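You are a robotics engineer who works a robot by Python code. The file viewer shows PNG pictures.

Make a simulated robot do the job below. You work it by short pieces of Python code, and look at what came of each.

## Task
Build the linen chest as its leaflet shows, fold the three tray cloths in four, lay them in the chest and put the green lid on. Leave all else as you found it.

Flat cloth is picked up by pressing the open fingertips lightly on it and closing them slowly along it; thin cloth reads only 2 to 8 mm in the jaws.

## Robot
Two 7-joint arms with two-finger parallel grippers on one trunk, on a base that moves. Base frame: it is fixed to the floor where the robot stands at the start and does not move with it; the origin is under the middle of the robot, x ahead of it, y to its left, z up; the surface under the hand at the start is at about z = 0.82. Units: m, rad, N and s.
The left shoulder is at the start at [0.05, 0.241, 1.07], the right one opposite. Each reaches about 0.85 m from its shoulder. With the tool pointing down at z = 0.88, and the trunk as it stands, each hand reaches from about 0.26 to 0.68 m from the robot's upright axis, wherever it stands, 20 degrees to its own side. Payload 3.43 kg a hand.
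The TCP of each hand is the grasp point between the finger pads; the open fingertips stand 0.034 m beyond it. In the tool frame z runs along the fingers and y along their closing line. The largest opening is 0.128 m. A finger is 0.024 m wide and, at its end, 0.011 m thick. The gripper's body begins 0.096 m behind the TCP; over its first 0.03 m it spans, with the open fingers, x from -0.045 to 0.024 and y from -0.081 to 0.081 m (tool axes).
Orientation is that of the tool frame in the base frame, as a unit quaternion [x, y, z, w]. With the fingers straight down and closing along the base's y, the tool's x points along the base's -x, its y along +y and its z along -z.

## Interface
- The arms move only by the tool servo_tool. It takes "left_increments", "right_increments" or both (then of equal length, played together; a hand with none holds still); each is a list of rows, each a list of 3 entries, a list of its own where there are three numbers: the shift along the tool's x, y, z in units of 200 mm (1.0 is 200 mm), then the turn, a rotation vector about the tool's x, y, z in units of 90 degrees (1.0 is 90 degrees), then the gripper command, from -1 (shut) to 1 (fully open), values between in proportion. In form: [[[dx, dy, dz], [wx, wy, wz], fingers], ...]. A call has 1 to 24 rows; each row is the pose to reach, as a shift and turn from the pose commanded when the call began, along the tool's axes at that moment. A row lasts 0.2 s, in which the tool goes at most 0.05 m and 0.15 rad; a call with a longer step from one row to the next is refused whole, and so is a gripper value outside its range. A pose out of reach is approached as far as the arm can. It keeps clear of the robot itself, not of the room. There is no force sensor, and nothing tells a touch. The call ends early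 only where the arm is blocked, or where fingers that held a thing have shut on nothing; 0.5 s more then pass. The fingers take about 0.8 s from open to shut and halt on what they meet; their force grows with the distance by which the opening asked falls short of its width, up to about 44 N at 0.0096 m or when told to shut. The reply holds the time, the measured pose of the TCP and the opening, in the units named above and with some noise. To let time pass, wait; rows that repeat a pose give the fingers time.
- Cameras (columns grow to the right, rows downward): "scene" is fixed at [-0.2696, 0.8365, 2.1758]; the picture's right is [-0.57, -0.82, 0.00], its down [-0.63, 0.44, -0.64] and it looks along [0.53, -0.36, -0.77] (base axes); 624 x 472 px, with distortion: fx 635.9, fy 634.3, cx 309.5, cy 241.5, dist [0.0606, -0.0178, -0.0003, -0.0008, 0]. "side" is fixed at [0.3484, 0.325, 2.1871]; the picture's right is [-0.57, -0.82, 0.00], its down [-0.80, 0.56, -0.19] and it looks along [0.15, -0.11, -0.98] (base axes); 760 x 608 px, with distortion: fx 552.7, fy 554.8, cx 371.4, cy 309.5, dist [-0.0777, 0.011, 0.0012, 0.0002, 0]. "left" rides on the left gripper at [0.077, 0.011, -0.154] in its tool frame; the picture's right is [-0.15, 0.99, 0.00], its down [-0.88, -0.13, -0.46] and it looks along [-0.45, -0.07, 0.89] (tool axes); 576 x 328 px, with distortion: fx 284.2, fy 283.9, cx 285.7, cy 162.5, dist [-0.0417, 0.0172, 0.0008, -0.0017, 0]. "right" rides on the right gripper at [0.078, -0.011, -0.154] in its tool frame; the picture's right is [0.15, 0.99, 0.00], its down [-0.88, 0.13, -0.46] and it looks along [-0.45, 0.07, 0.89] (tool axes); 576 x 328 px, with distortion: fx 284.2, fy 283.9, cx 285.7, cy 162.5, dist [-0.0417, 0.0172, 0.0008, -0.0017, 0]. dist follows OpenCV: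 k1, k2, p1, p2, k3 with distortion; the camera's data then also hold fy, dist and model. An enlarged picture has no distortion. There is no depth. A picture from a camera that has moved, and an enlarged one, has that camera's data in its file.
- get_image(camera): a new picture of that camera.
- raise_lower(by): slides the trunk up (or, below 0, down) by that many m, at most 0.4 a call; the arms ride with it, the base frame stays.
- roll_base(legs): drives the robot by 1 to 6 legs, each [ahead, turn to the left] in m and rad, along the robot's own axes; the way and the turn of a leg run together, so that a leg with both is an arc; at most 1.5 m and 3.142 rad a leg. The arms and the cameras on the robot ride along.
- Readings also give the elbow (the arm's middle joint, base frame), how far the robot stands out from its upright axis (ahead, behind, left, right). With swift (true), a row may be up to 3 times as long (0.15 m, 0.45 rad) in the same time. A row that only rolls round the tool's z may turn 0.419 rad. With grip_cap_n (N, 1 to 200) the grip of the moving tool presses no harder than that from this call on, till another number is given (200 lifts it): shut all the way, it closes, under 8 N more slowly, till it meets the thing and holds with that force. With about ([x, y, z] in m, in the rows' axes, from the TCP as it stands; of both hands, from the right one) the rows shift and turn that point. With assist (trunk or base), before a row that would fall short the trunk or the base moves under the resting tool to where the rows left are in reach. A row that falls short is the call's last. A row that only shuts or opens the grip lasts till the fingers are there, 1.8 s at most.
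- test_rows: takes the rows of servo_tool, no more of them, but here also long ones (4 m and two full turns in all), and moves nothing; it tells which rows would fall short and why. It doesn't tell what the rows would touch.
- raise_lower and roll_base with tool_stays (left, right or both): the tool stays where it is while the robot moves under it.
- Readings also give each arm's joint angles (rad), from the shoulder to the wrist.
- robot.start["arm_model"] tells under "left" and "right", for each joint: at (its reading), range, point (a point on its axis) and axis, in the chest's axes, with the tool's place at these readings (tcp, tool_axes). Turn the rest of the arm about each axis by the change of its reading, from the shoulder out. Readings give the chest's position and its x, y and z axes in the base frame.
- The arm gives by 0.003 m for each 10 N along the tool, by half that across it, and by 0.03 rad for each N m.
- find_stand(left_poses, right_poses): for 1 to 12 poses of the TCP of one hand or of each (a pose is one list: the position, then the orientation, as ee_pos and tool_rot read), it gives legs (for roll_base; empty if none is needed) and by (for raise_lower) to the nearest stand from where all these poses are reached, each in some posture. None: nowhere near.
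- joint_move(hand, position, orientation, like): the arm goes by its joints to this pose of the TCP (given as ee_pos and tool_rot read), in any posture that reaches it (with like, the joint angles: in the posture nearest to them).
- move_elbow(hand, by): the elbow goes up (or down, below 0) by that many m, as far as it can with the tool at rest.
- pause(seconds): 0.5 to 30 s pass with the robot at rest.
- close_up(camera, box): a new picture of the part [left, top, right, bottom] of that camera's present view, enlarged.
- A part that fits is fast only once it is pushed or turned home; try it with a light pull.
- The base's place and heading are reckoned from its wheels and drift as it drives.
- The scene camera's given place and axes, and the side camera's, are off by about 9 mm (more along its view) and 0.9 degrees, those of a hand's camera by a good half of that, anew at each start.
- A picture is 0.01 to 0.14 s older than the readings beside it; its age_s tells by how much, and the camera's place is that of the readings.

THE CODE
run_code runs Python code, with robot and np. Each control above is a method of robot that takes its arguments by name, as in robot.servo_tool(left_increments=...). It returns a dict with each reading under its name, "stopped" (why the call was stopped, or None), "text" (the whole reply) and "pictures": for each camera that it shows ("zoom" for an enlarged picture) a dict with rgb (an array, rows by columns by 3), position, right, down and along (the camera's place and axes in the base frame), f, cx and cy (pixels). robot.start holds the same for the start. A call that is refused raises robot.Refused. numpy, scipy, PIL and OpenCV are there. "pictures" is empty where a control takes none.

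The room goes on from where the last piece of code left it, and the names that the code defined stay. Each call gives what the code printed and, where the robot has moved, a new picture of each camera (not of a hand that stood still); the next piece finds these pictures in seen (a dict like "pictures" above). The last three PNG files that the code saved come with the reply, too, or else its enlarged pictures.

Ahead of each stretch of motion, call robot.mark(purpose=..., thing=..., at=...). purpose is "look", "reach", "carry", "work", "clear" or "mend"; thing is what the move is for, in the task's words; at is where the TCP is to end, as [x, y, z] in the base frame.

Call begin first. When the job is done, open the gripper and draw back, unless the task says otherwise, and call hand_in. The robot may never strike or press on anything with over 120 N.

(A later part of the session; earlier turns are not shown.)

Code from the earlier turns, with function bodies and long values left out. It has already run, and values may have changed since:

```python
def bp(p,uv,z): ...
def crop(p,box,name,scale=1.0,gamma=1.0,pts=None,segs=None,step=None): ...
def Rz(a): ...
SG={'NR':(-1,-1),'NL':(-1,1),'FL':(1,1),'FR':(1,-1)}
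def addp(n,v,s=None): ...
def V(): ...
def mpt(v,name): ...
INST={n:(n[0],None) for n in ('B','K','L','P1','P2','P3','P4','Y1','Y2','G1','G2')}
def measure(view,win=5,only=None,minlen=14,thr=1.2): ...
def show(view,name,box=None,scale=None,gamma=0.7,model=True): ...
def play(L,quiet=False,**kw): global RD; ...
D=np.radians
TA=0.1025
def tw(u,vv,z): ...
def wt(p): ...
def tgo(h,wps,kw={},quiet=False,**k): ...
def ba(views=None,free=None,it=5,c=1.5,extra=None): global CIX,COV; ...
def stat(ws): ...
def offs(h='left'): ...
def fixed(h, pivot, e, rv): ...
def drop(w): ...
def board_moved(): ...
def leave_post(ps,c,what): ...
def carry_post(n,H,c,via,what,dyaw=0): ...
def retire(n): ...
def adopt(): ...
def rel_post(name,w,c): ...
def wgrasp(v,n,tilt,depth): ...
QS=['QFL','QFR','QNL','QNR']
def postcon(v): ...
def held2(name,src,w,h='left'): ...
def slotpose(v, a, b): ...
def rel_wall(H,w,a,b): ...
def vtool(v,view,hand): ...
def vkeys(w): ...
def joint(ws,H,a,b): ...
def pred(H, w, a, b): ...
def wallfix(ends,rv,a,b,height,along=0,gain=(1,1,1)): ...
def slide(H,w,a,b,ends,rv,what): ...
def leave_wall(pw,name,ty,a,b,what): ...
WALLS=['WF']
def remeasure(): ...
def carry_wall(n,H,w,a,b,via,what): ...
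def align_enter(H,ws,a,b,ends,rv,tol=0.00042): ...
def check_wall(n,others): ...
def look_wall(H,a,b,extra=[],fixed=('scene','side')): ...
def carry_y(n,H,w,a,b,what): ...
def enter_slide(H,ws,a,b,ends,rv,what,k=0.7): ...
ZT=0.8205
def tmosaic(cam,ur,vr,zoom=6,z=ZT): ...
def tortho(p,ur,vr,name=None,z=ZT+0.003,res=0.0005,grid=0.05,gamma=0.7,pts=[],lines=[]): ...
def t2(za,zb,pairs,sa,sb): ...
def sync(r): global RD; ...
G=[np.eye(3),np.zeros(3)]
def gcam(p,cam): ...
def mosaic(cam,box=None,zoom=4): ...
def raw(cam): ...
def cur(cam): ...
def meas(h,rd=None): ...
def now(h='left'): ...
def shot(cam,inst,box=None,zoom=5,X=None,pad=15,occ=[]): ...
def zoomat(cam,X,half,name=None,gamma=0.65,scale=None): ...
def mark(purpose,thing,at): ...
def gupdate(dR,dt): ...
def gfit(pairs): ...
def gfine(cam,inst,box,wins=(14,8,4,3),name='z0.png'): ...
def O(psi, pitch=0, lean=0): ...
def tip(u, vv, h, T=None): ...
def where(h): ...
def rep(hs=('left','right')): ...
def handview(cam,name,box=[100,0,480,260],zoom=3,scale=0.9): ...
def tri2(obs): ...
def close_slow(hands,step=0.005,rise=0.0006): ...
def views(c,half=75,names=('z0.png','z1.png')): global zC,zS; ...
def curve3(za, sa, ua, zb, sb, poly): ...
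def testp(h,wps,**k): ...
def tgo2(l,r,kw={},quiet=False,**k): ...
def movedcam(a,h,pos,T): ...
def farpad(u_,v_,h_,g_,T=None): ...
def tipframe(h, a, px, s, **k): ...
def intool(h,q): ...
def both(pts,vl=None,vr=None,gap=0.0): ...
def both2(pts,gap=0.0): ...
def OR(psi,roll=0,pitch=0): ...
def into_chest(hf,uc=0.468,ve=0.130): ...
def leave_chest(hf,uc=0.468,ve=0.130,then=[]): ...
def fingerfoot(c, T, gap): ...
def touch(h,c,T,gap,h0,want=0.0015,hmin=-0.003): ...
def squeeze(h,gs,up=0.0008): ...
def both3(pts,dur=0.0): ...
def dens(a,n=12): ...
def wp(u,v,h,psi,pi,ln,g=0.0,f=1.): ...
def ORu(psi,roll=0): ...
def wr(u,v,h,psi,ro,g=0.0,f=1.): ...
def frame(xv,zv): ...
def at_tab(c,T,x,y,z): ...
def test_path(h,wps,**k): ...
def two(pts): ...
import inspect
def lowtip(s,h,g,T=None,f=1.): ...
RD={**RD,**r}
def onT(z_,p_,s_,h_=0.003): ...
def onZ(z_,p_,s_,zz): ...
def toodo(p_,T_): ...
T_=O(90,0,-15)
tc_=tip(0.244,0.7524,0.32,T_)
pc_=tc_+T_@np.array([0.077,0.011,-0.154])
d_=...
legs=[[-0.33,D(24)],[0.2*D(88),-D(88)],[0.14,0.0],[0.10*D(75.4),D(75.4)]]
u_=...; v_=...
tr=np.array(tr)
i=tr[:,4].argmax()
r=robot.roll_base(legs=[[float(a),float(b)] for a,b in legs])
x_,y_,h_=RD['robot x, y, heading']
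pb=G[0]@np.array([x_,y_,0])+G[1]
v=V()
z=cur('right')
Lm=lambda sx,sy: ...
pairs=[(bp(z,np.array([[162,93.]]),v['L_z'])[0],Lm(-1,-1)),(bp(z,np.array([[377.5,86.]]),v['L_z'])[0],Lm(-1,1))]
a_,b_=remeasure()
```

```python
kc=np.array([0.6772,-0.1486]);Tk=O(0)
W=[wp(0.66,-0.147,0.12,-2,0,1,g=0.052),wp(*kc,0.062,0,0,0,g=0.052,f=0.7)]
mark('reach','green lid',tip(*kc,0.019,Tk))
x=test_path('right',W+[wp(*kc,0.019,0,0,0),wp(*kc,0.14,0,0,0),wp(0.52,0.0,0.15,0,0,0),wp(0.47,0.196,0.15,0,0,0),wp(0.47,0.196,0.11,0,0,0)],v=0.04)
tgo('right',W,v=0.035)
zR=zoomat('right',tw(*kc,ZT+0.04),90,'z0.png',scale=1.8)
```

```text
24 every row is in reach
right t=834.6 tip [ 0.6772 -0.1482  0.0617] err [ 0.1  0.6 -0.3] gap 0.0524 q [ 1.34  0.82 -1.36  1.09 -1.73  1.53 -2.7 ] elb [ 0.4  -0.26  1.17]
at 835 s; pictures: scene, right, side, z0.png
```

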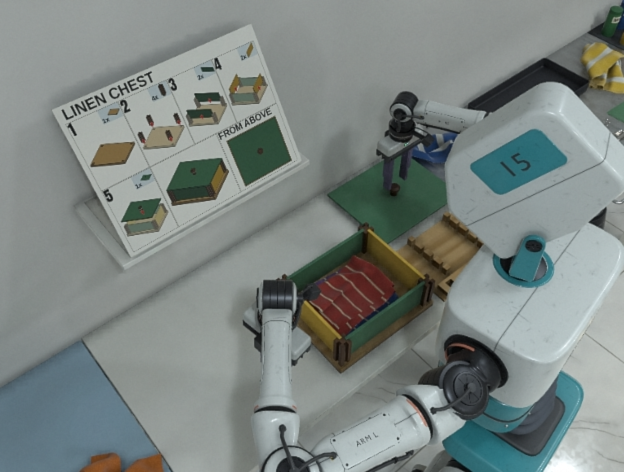

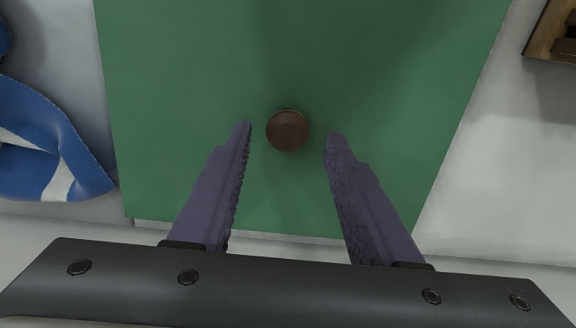

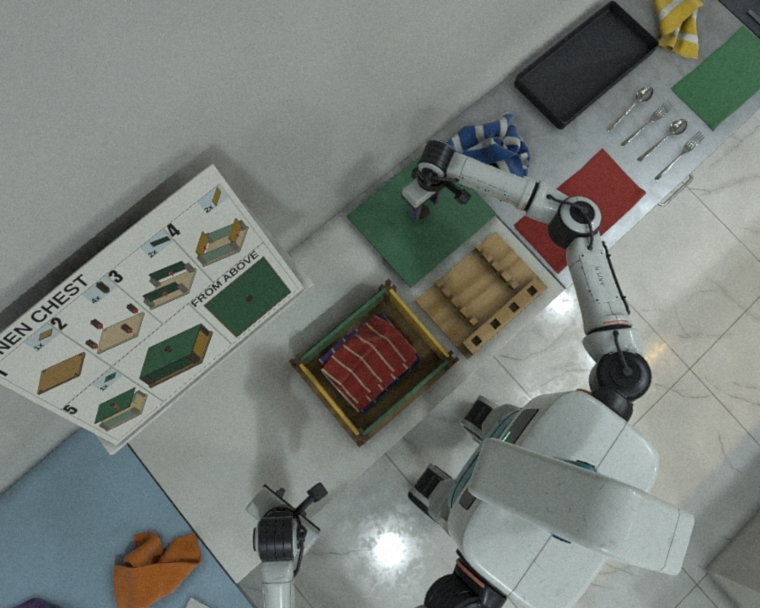

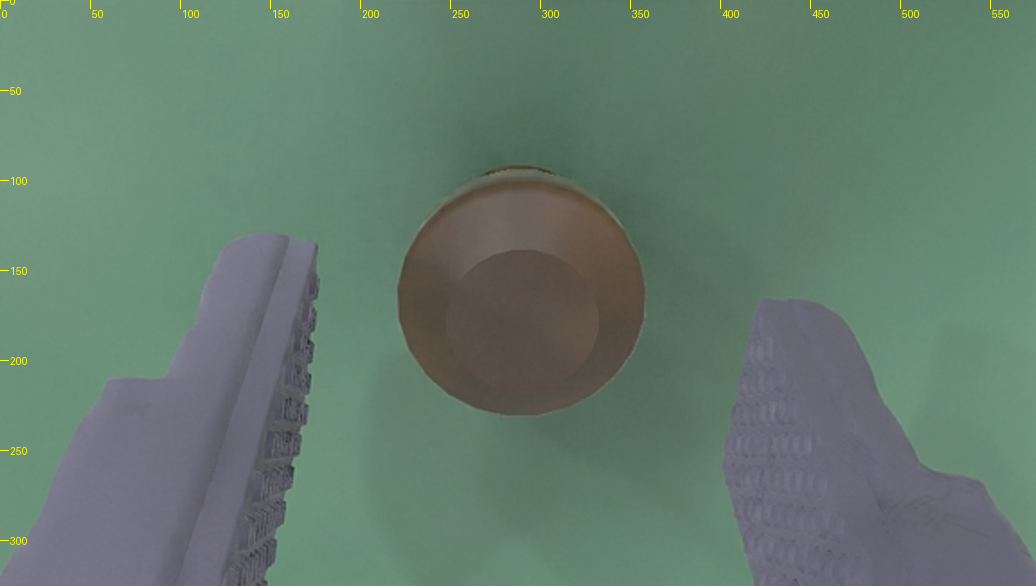

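```python
q=wt(bp(zR,(np.array([(522,321)])+.5)/1.8-.5,ZT+0.0488)[0]);q[2]-=ZT;d1=intool('right',q);print(q,d1)
q=wt(bp(zR,(np.array([(522,298)])+.5)/1.8-.5,ZT+0.0427)[0]);q[2]-=ZT;print(q,intool('right',q))
p,T=meas('right');off=T@np.array([d1[0],d1[1],0]);print(wt(off))
assert np.linalg.norm(off)<0.004
kc2=kc+wt(off)[:2]
tgo('right',[wp(*kc2,0.0185,0,0,0,g=0.046)],v=0.02)
play({'right':[wp(*kc2,0.0185+2e-4*(i%2),0,0,0,g=g_)[:3] for i,g_ in enumerate([0.040,0.035,0.031,0.026,0.0,0.0,0.0])]})
wl=drop(shot('right',['L'],[60,0,540,260],zoom=4))
for win in (8,4,3): measure(wl,win)
show(wl,'z0.png',scale=0.55);stat([wl])
```

```text
[ 0.6772 -0.1481  0.0488] [-0.      0.0001  0.0129]
[ 0.6764 -0.1481  0.0427] [0.0008 0.0001 0.019 ]
[ 0.      0.0001 -0.    ]
right t=835.7 tip [ 0.6772 -0.1484  0.0182] err [ 0.2  0.3 -0.3] gap 0.0462 q [ 1.27  0.8  -1.38  1.03 -1.74  1.45 -2.72] elb [ 0.4  -0.25  1.15]
right t=838.0 tip [ 0.6774 -0.1483  0.0182] err [ 0.1  0.3 -0.3] gap 0.0326 q [ 1.27  0.8  -1.37  1.04 -1.74  1.44 -2.71] elb [ 0.4  -0.25  1.15]
[('v117right', 1, 4.98)]
at 838 s; pictures: scene, right, side, z0.png
```

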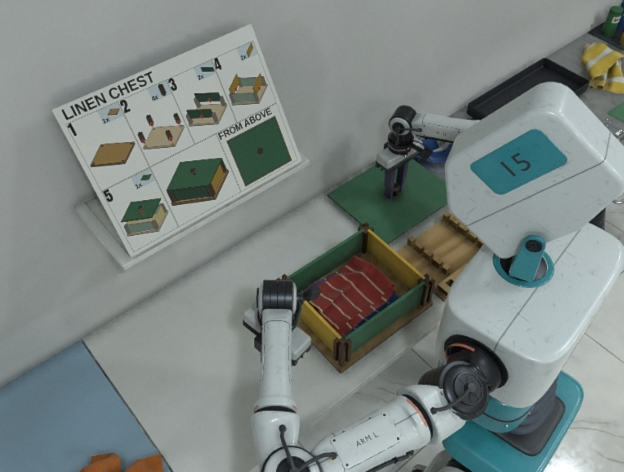

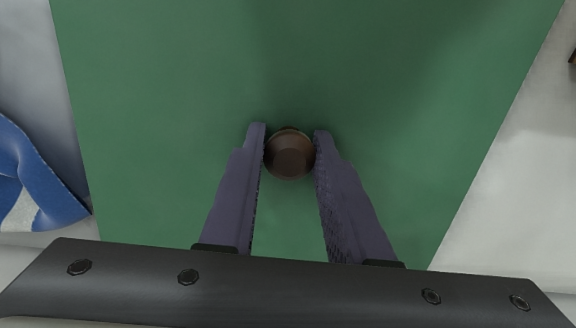

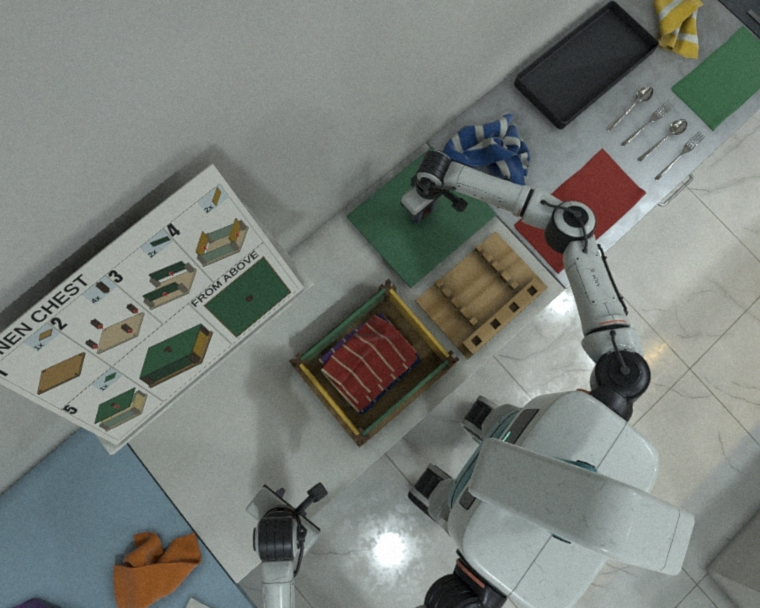

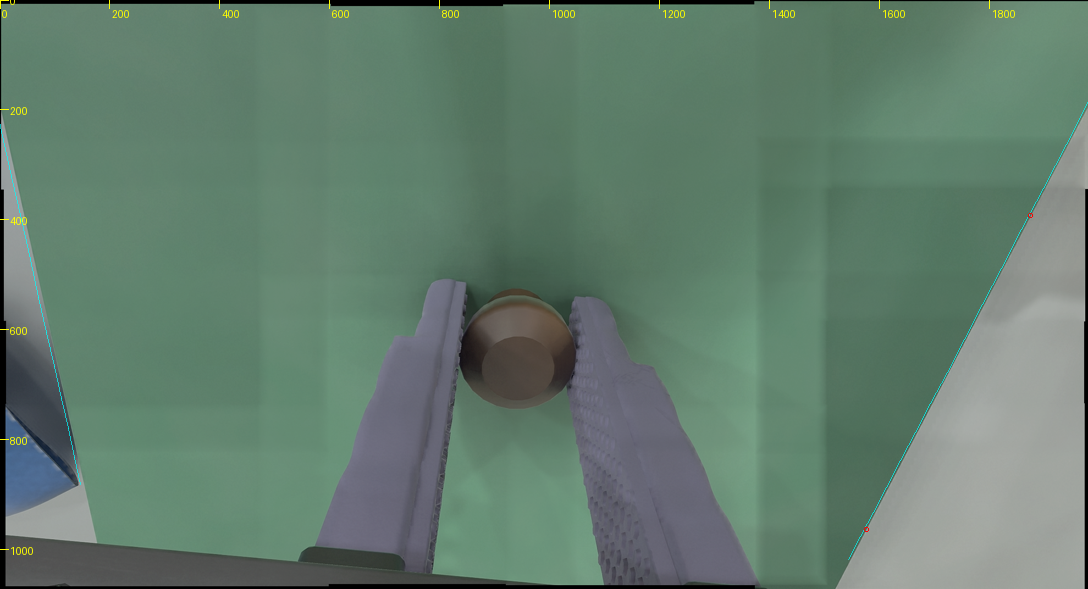

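```python
v=V();cc=np.mean([wt(np.array([v[q_+'_x'],v[q_+'_y'],0])) for q_ in QS],0)[:2]
ya=np.arctan2(v['QFL_y']+v['QFR_y']-v['QNL_y']-v['QNR_y'],v['QFL_x']+v['QFR_x']-v['QNL_x']-v['QNR_x']);yb=np.arctan2(v['QFL_y']+v['QNL_y']-v['QFR_y']-v['QNR_y'],v['QFL_x']+v['QNL_x']-v['QFR_x']-v['QNR_x'])-np.pi/2
print(cc,ya,yb,v['B_a'],v['L_a'])
dps=np.degrees((ya+yb)/2-v['L_a'])
W=[wp(0.6765,-0.147,0.04,0,0,0,f=0.5),wp(0.668,-0.14,0.115,0,0,0,f=0.9),wp(0.62,-0.10,0.152,0,0,0),wp(0.50,0.10,0.155,dps,0,0),wp(*cc,0.15,dps,0,0),wp(*cc,0.134,dps,0,0,f=0.5)]
mark('carry','green lid',tip(*cc,0.115,O(dps)))
tgo('right',W,v=0.032,blend=0.03)
views((0.47,0.196,ZT+0.09),80)
```

```text
[0.4703 0.1956] 0.09196550721265336 0.09010421393998391 0.09137272687252505 0.10063268751324148
right t=842.5 tip [0.4706 0.196  0.1337] err [ 0.5  0.4 -0.3] gap 0.0326 q [ 1.45  0.29 -1.4   1.68 -1.67  1.72 -1.56] elb [ 0.45 -0.1   1.18]
at 842 s; pictures: scene, right, side, z0.png, z1.png
```

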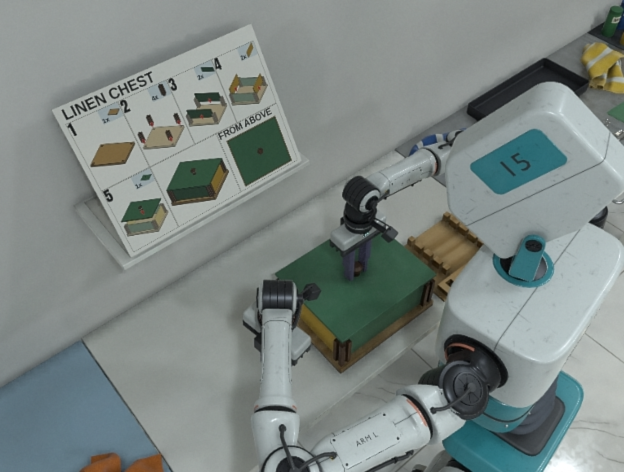

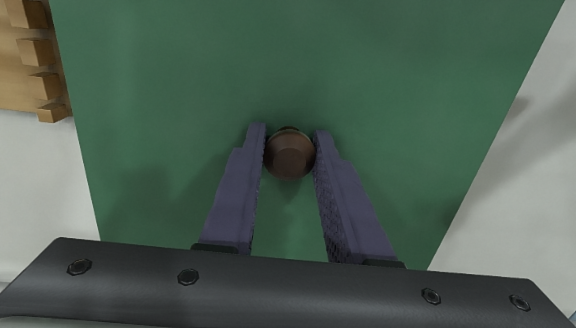

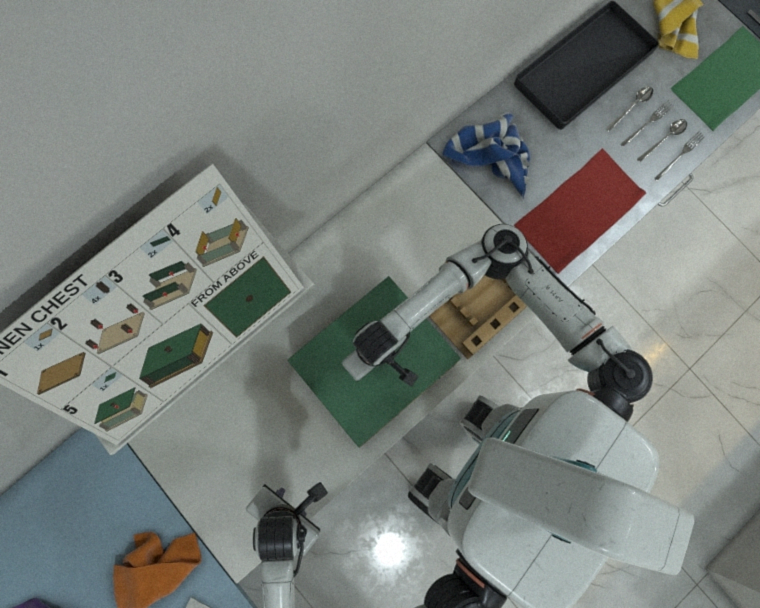

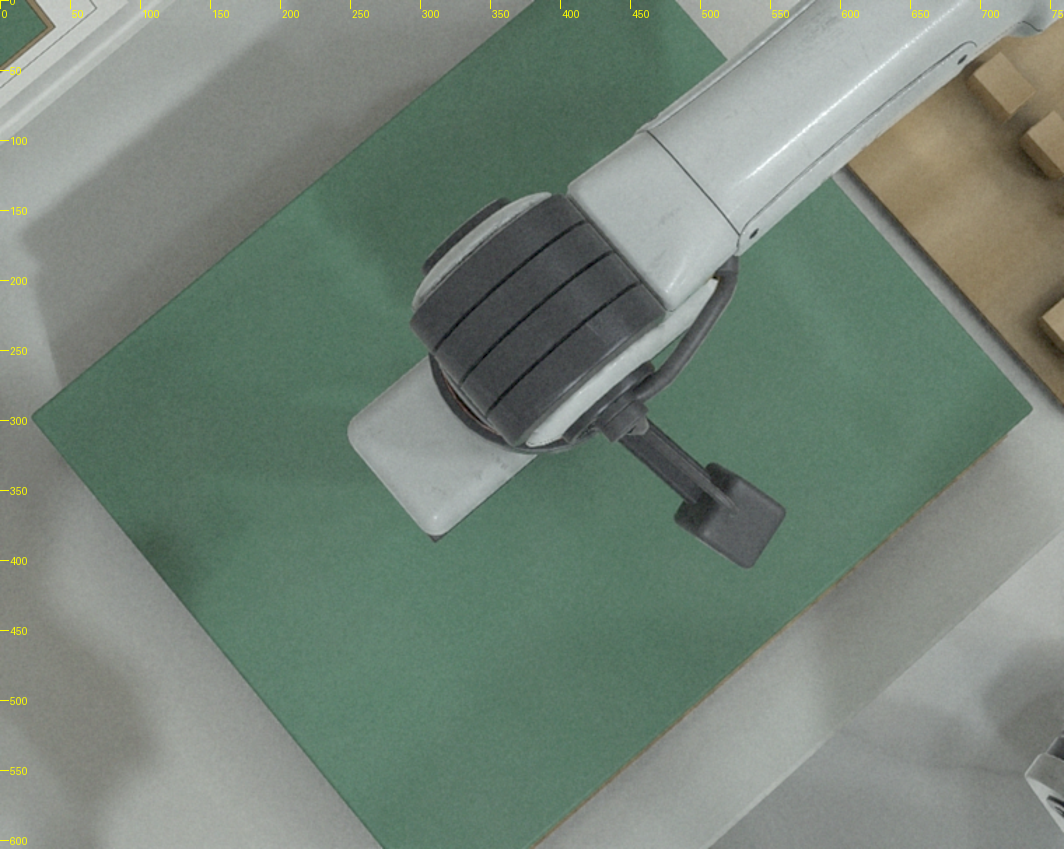

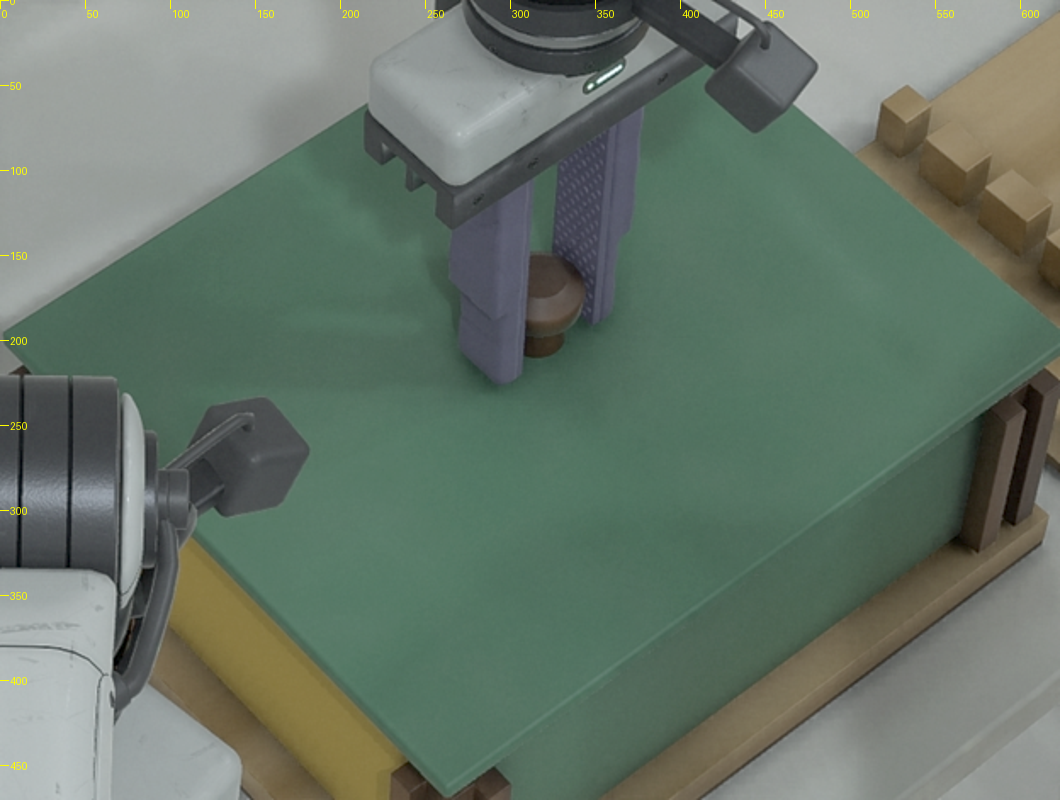

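```python
INST['LL']=('L',None)
def lidfit(guess=None,wins=(12,6,3,2.5),names=('z0.png','z1.png')):
    v=V();wh=where('right')
    if guess is None: g_=tw(wh[0],wh[1],ZT+wh[2]-0.0037)
    else: g_=guess
    for k,x,s in (('_x',g_[0],0.005),('_y',g_[1],0.005),('_z',g_[2],0.005),('_a',(ya+yb)/2,0.03),('_rx',0,0.03),('_ry',0,0.03)): addp('LL'+k,x,s)
    v=V();cor=[mpt(v,'B.'+c)+[0,0,z] for c in SG for z in(0,0.125)]
    a=drop(shot('side',['LL'],X=cor,zoom=6,pad=6));b=drop(shot('scene',['LL'],X=cor,zoom=6,pad=6,occ=[]))
    for win in wins:
        measure(a,win);measure(b,win);sd=ba([a,b],free=lambda k:k.startswith('LL_'),it=3,extra=[])
    v=V();stat([a,b]);q=wt(np.array([v['LL_x'],v['LL_y'],v['LL_z']]))
    print('lid-chest du,dv mm',((q[:2]-cc)*1e3).round(2),'top h',round(q[2]-ZT,4),'dyaw',round(v['LL_a']-(ya+yb)/2,4),'rx,ry',round(v['LL_rx'],4),round(v['LL_ry'],4),'sd',{k[3:]:round(float(x),4) for k,x in sd.items()})
    if names: show(a,names[0],scale=0.85);show(b,names[1],scale=0.95)
    return a,b
a_,b_=lidfit()
```

```text
[('v118side', 4, 0.46), ('v119scene', 4, 0.24)]
lid-chest du,dv mm [-0.23  0.51] top h 0.1305 dyaw -0.0003 rx,ry 0.0062 0.0043 sd {'x': 0.0002, 'y': 0.0001, 'z': 0.0003, 'a': 0.001, 'rx': 0.0024, 'ry': 0.0029}
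at 842 s; pictures: z0.png, z1.png
```

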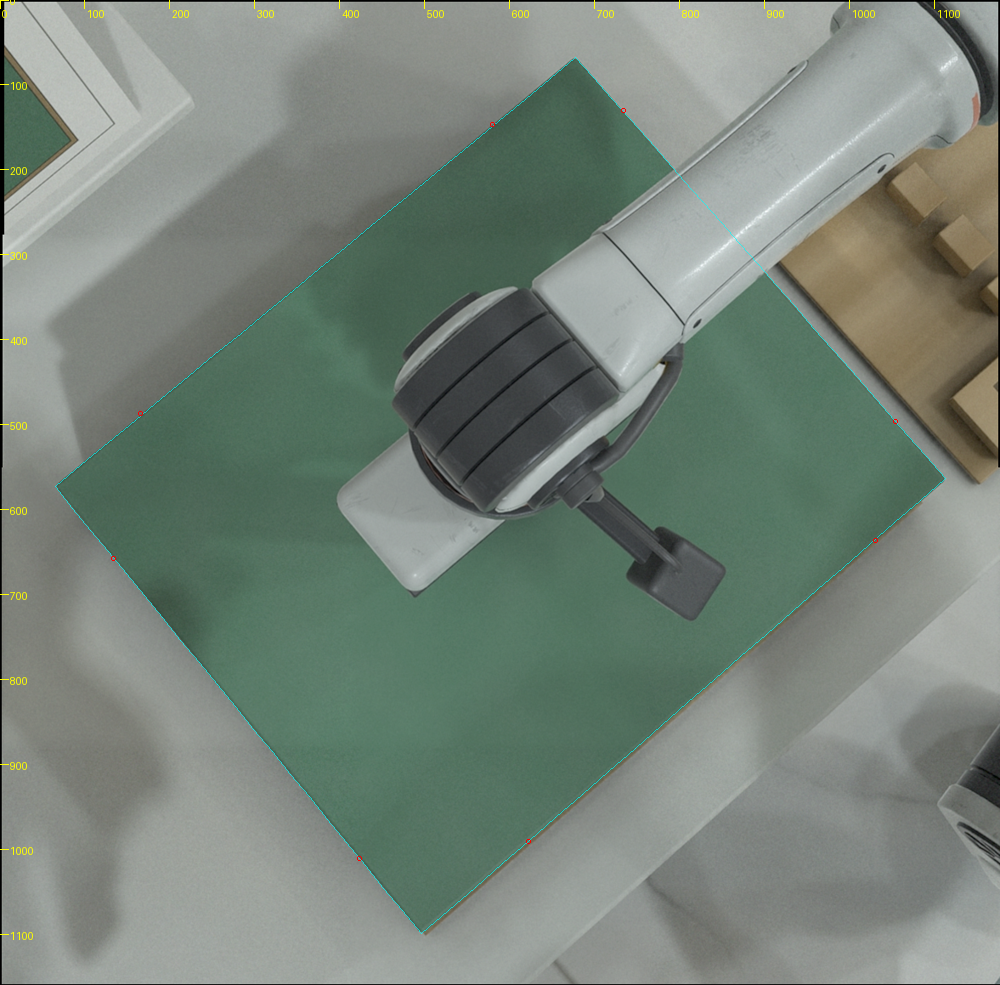

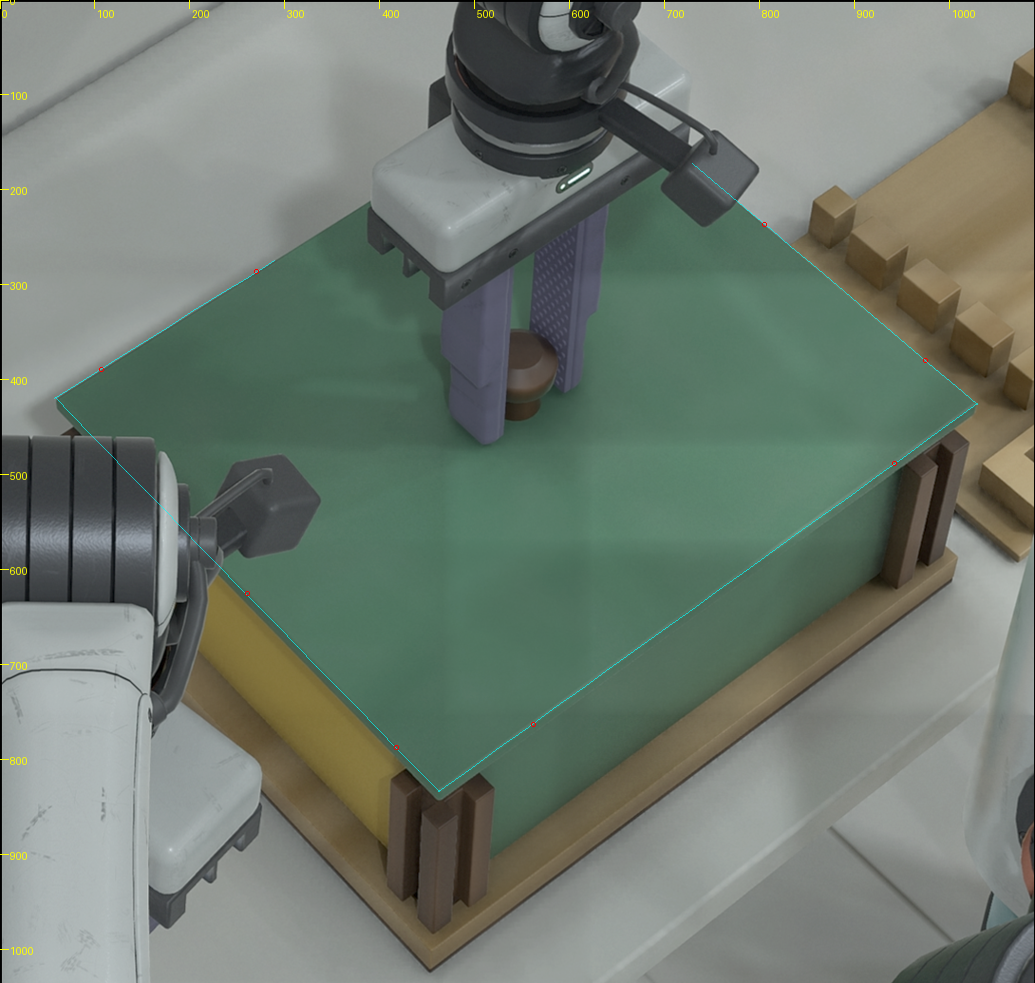

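```python
v=V();piv=np.array([v['LL_x'],v['LL_y'],v['LL_z']]);e_=np.r_[(piv-tw(*cc,0))[:2],0]
rv=Rz(v['LL_a'])@np.array([v['LL_rx'],v['LL_ry'],0])*0.7+[0,0,v['LL_a']-(ya+yb)/2]
p1,T1=fixed('right',piv,e_,rv);z0=p1[2]-(where('right')[2])
def at(hh): return np.array([p1[0],p1[1],z0+hh])
o0=offs('right')[0]
tgo('right',[(at(0.1235),T1,0.0)],v=0.006,quiet=True);print(((offs('right')[0]-o0)*1e3).round(2))
for hh in (0.1195,0.1155):
    play({'right':[(at(hh+0.002),T1,0.0),(at(hh),T1,0.0)]},quiet=True);d_=offs('right')[0]-o0;print(hh,(d_*1e3).round(2),where('right'))
    if d_[2]>0.0015: break
a_,b_=lidfit()
```

```text
[-0.47 -0.07 -0.71]
0.1195 [-0.04  0.04 -0.19] [0.471  0.1955 0.1194]
0.1155 [-0.02 -0.29 -0.28] [0.471  0.195  0.1152]
[('v120side', 4, 0.54), ('v121scene', 4, 0.19)]
lid-chest du,dv mm [ 0.28 -0.3 ] top h 0.1121 dyaw 0.0003 rx,ry 0.001 -0.0028 sd {'x': 0.0002, 'y': 0.0001, 'z': 0.0003, 'a': 0.001, 'rx': 0.0024, 'ry': 0.003}
at 845 s; pictures: scene, right, side, z0.png, z1.png
```

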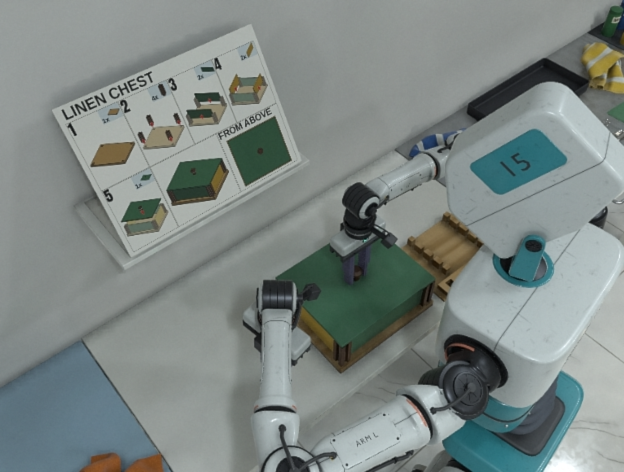

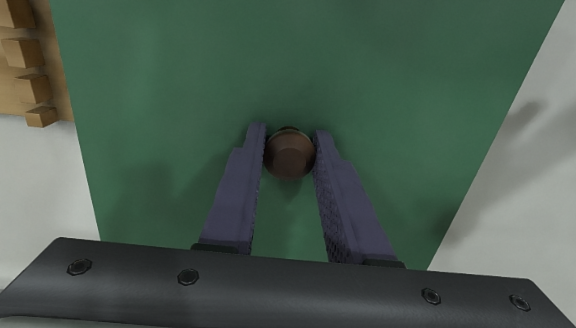

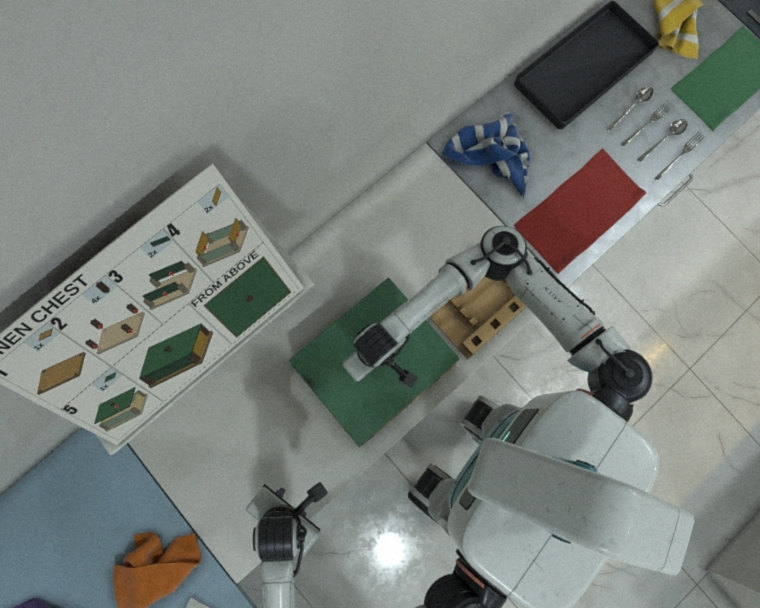

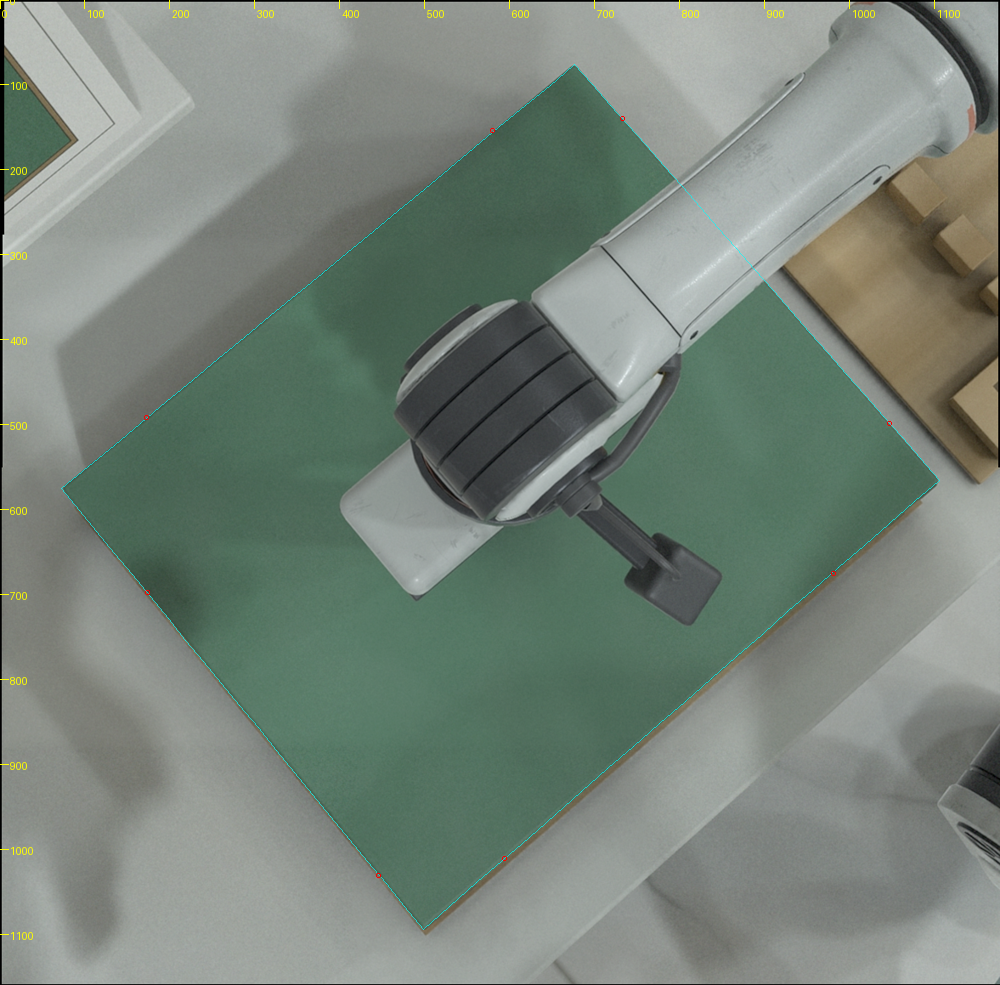

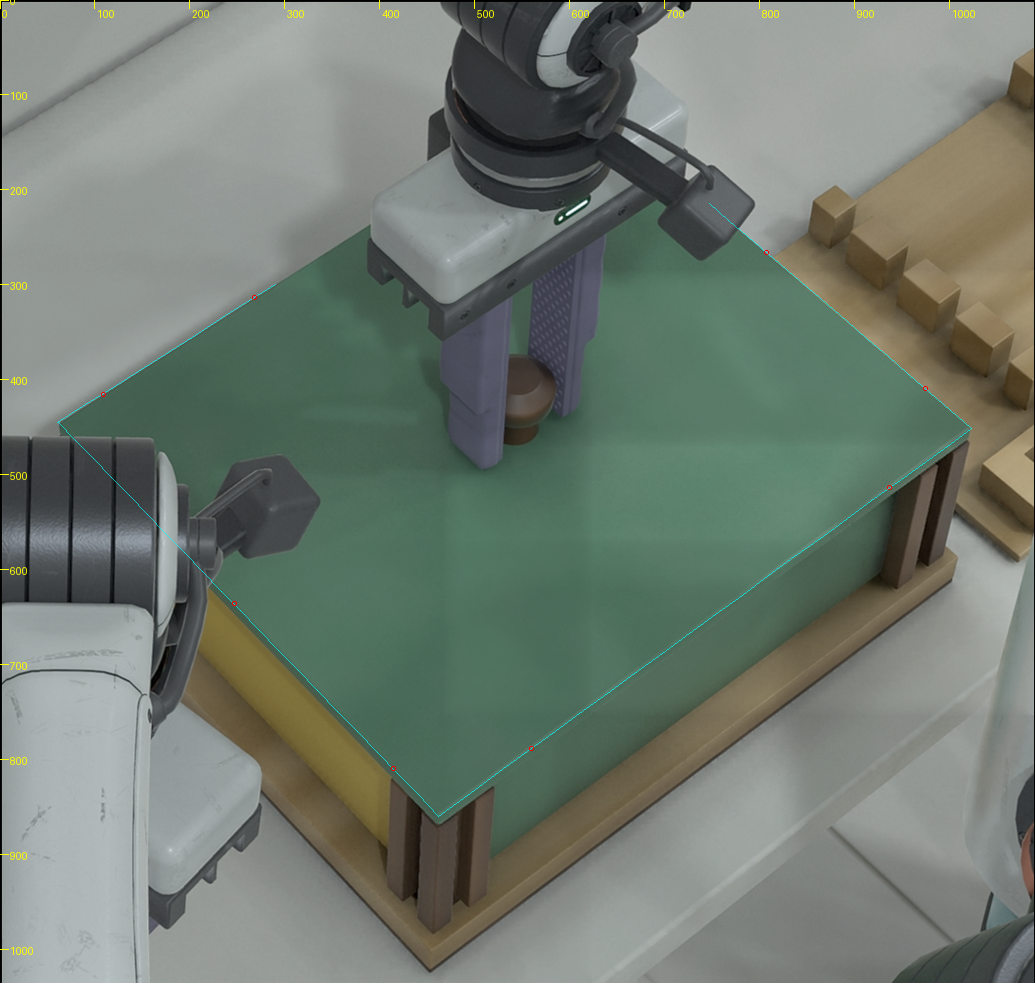

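```python
mark('work','green lid',at(0.1125))
for hs in ([0.1135,0.1115],[0.1095,0.1075,0.106]):
    play({'right':[(at(hh),T1,0.0) for hh in hs]},quiet=True);d_=offs('right')[0]-o0;print(hs[-1],(d_*1e3).round(2),where('right'),RD['right_finger_gap'])
a_,b_=lidfit(names=None)
zC=zoomat('scene',tw(0.355,0.335,ZT+0.08),20,'z0.png',scale=1.5)
zC2=zoomat('scene',tw(0.355,0.06,ZT+0.08),20,'z1.png',scale=1.5)
```

```text
0.1115 [ 0.07 -0.27  2.78] [0.4711 0.1953 0.1143] 0.0326
0.106 [ 0.14 -0.26  8.31] [0.4712 0.1953 0.1142] 0.0326
[('v122side', 4, 0.57), ('v123scene', 4, 0.2)]
lid-chest du,dv mm [ 0.23 -0.13] top h 0.111 dyaw 0.0001 rx,ry 0.0042 -0.0022 sd {'x': 0.0002, 'y': 0.0001, 'z': 0.0003, 'a': 0.0011, 'rx': 0.0024, 'ry': 0.003}
at 847 s; pictures: scene, side, z0.png, z1.png
```

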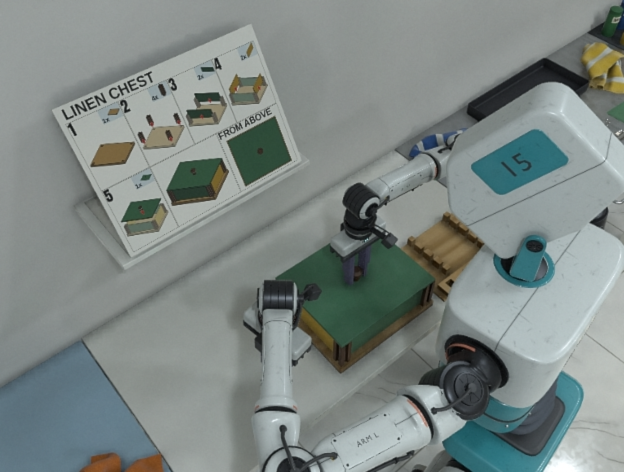

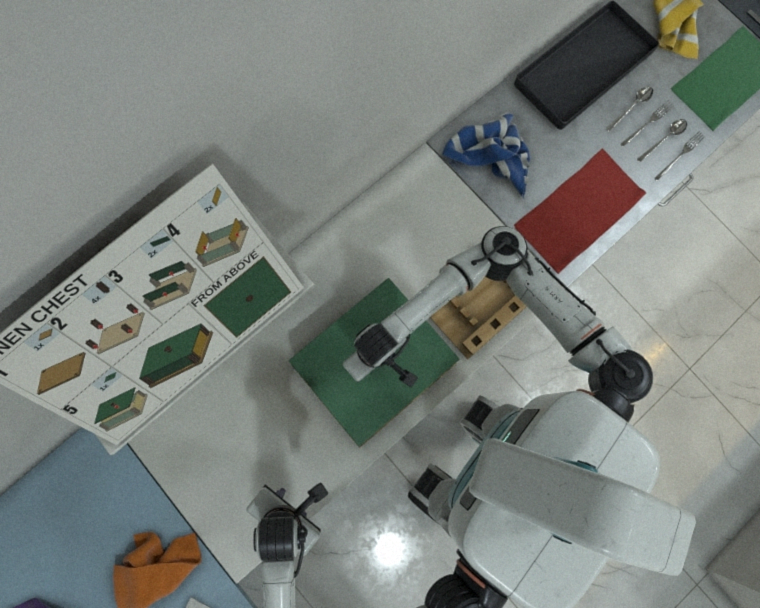

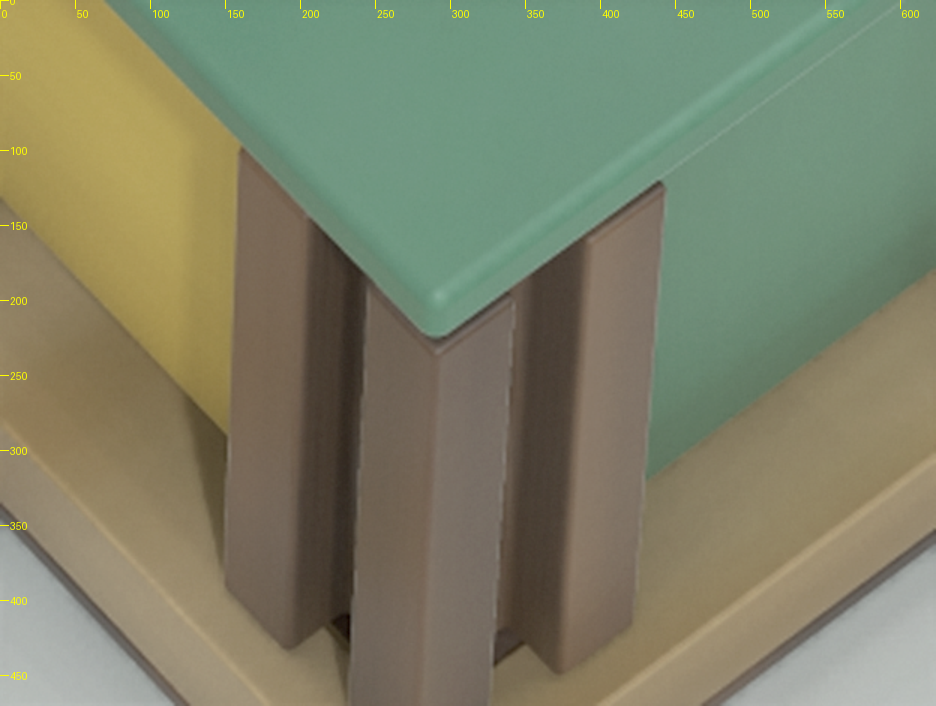

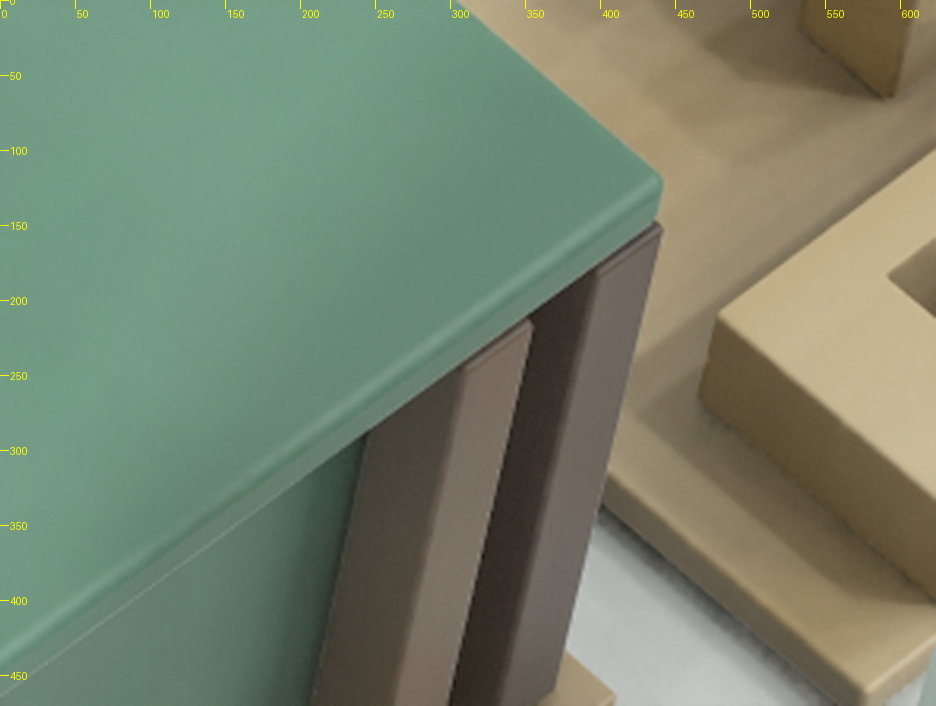

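```python
play({'right':[(at(hh),T1,0.0) for hh in (0.110,0.114,0.1165)]},quiet=True);d_=offs('right')[0]-o0;print((d_*1e3).round(2),where('right'))
zC=zoomat('scene',tw(0.355,0.335,ZT+0.06),26,'z0.png',scale=1.5)
```

```text
[ 0.38 -0.2  -0.75] [0.4713 0.1951 0.1156]
at 848 s; pictures: scene, side, z0.png
```

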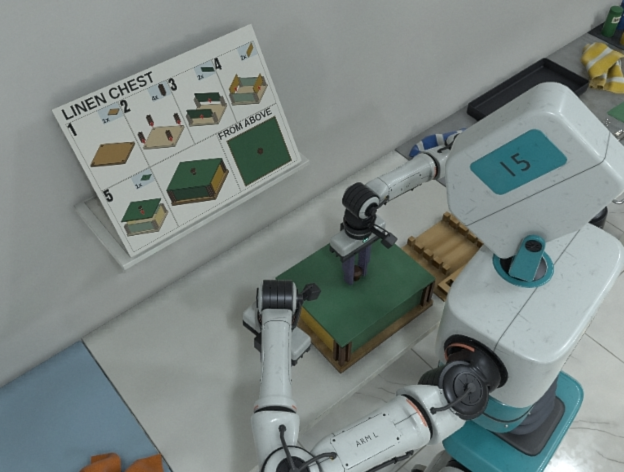

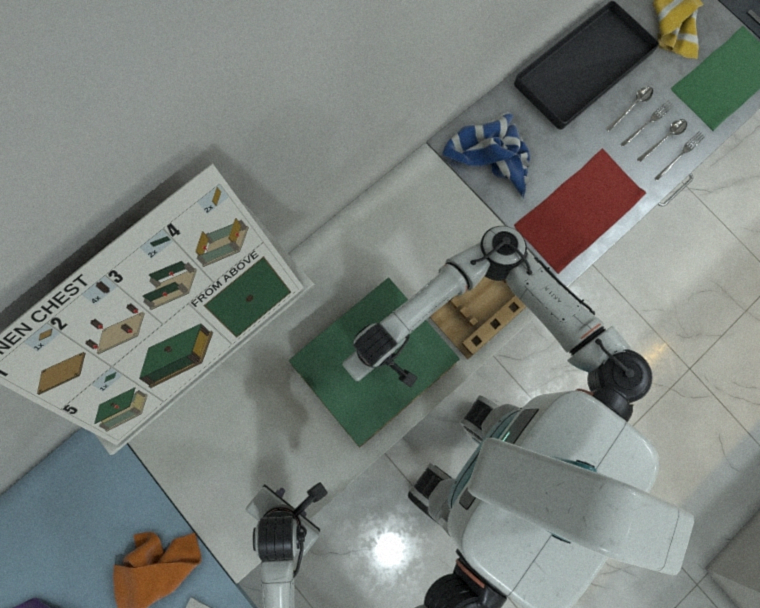

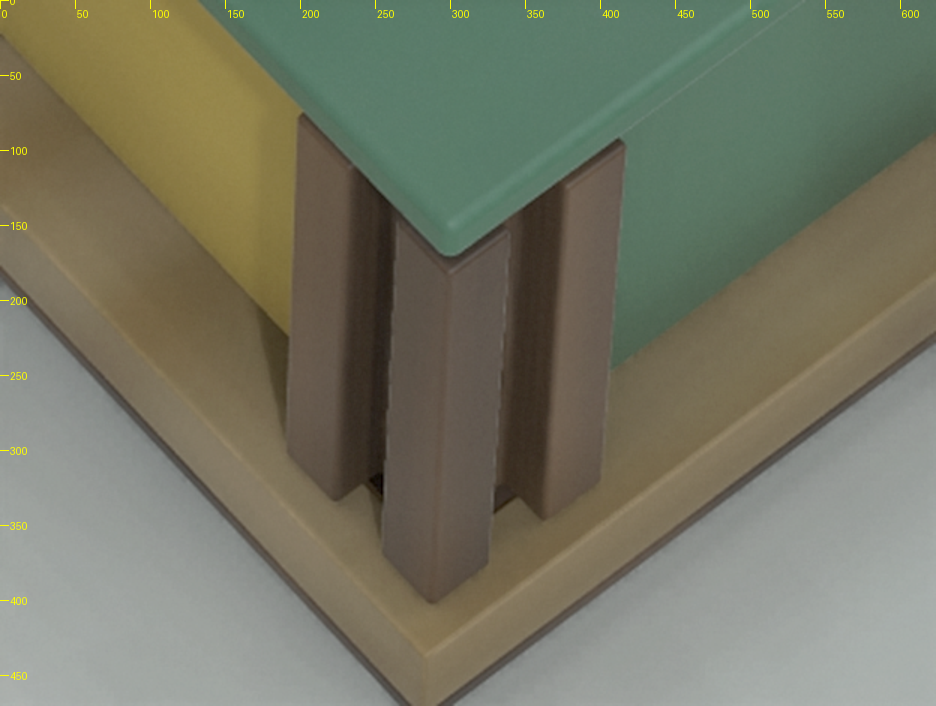

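```python
m=mosaic('scene',[50,20,300,260],5);crop(m,[0,0,m['rgb'].shape[1],m['rgb'].shape[0]],'z0.png',1.0,0.7)
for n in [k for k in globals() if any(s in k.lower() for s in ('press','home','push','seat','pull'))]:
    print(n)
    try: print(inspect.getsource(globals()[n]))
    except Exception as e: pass
```

```text
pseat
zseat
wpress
at 848 s; pictures: z0.png
```

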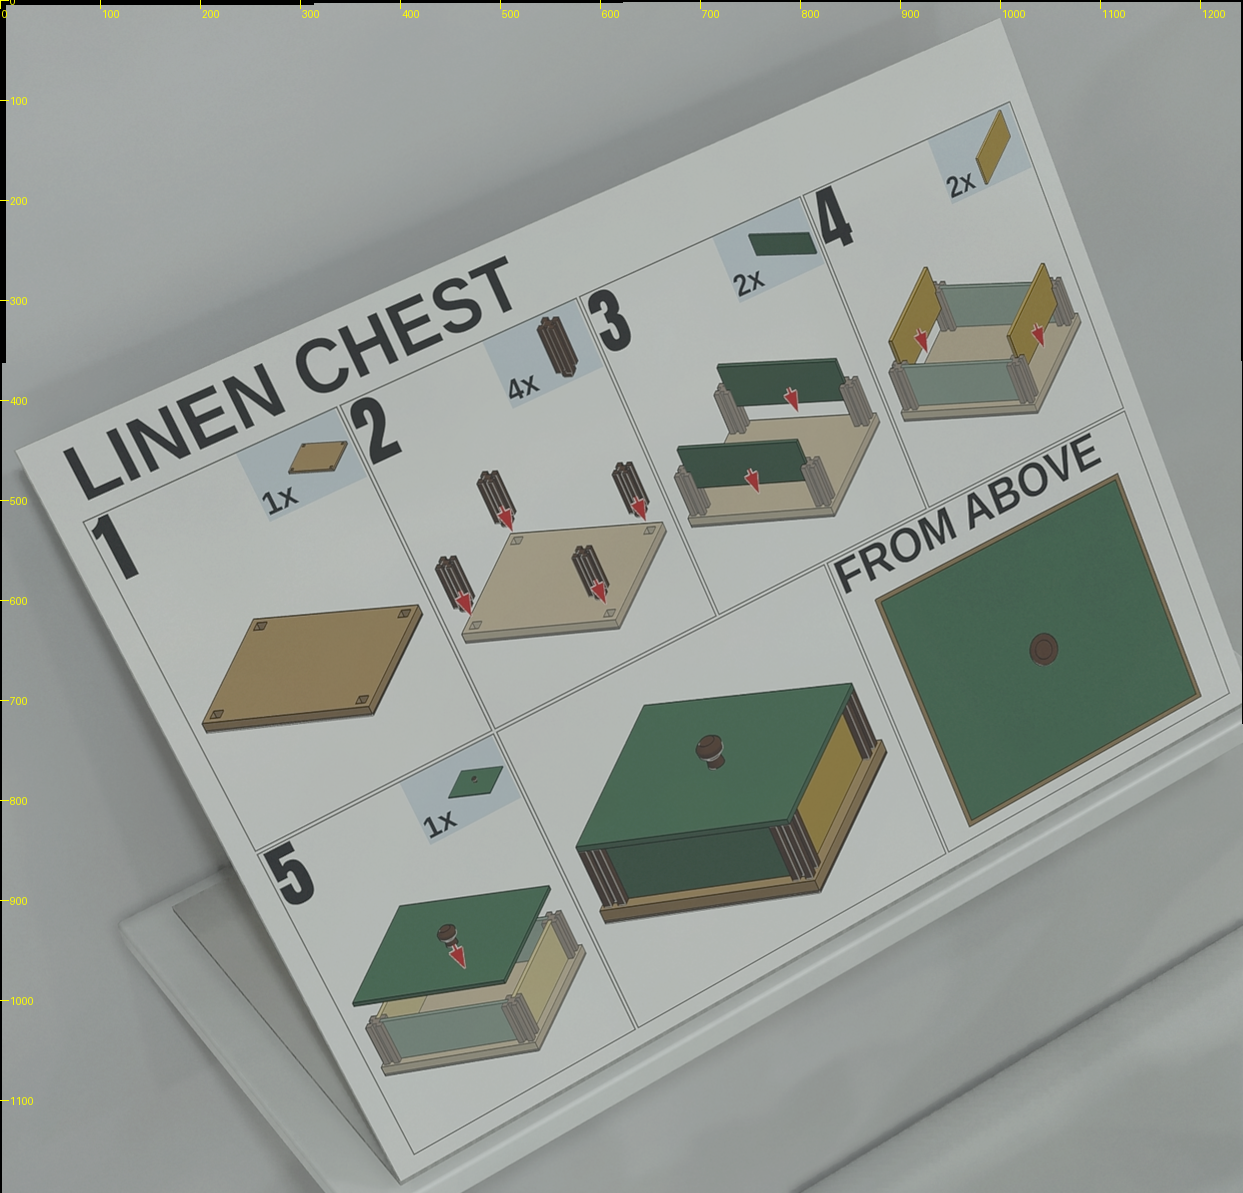

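```python
play({'right':[(at(hh),T1,0.0) for hh in (0.113,0.109,0.105,0.102,0.1005,0.1005)]},quiet=True);d_=offs('right')[0]-o0;print('press',(d_*1e3).round(2),where('right'))
a_,b_=lidfit(names=None)
play({'right':[(at(hh),T1,0.0) for hh in (0.105,0.110,0.114,0.117)]},quiet=True);d_=offs('right')[0]-o0;print('pull',(d_*1e3).round(2),where('right'))
a_,b_=lidfit(names=None)
```

```text
press [ 0.42  0.3  13.64] [0.4717 0.1958 0.1142]
[('v124side', 4, 0.59), ('v125scene', 4, 0.24)]
lid-chest du,dv mm [0.57 0.41] top h 0.1111 dyaw 0.0007 rx,ry 0.0042 -0.0019 sd {'x': 0.0002, 'y': 0.0001, 'z': 0.0003, 'a': 0.001, 'rx': 0.0025, 'ry': 0.003}
pull [ 0.08 -0.38  0.05] [0.471  0.1949 0.1171]
[('v126side', 4, 0.55), ('v127scene', 4, 0.22)]
lid-chest du,dv mm [ 0.29 -0.54] top h 0.1136 dyaw 0.0001 rx,ry -0.0012 -0.0004 sd {'x': 0.0002, 'y': 0.0001, 'z': 0.0003, 'a': 0.001, 'rx': 0.0024, 'ry': 0.003}
at 850 s; pictures: scene, side, 3511_zoom.png, 3512_zoom.png, 3513_zoom.png
```

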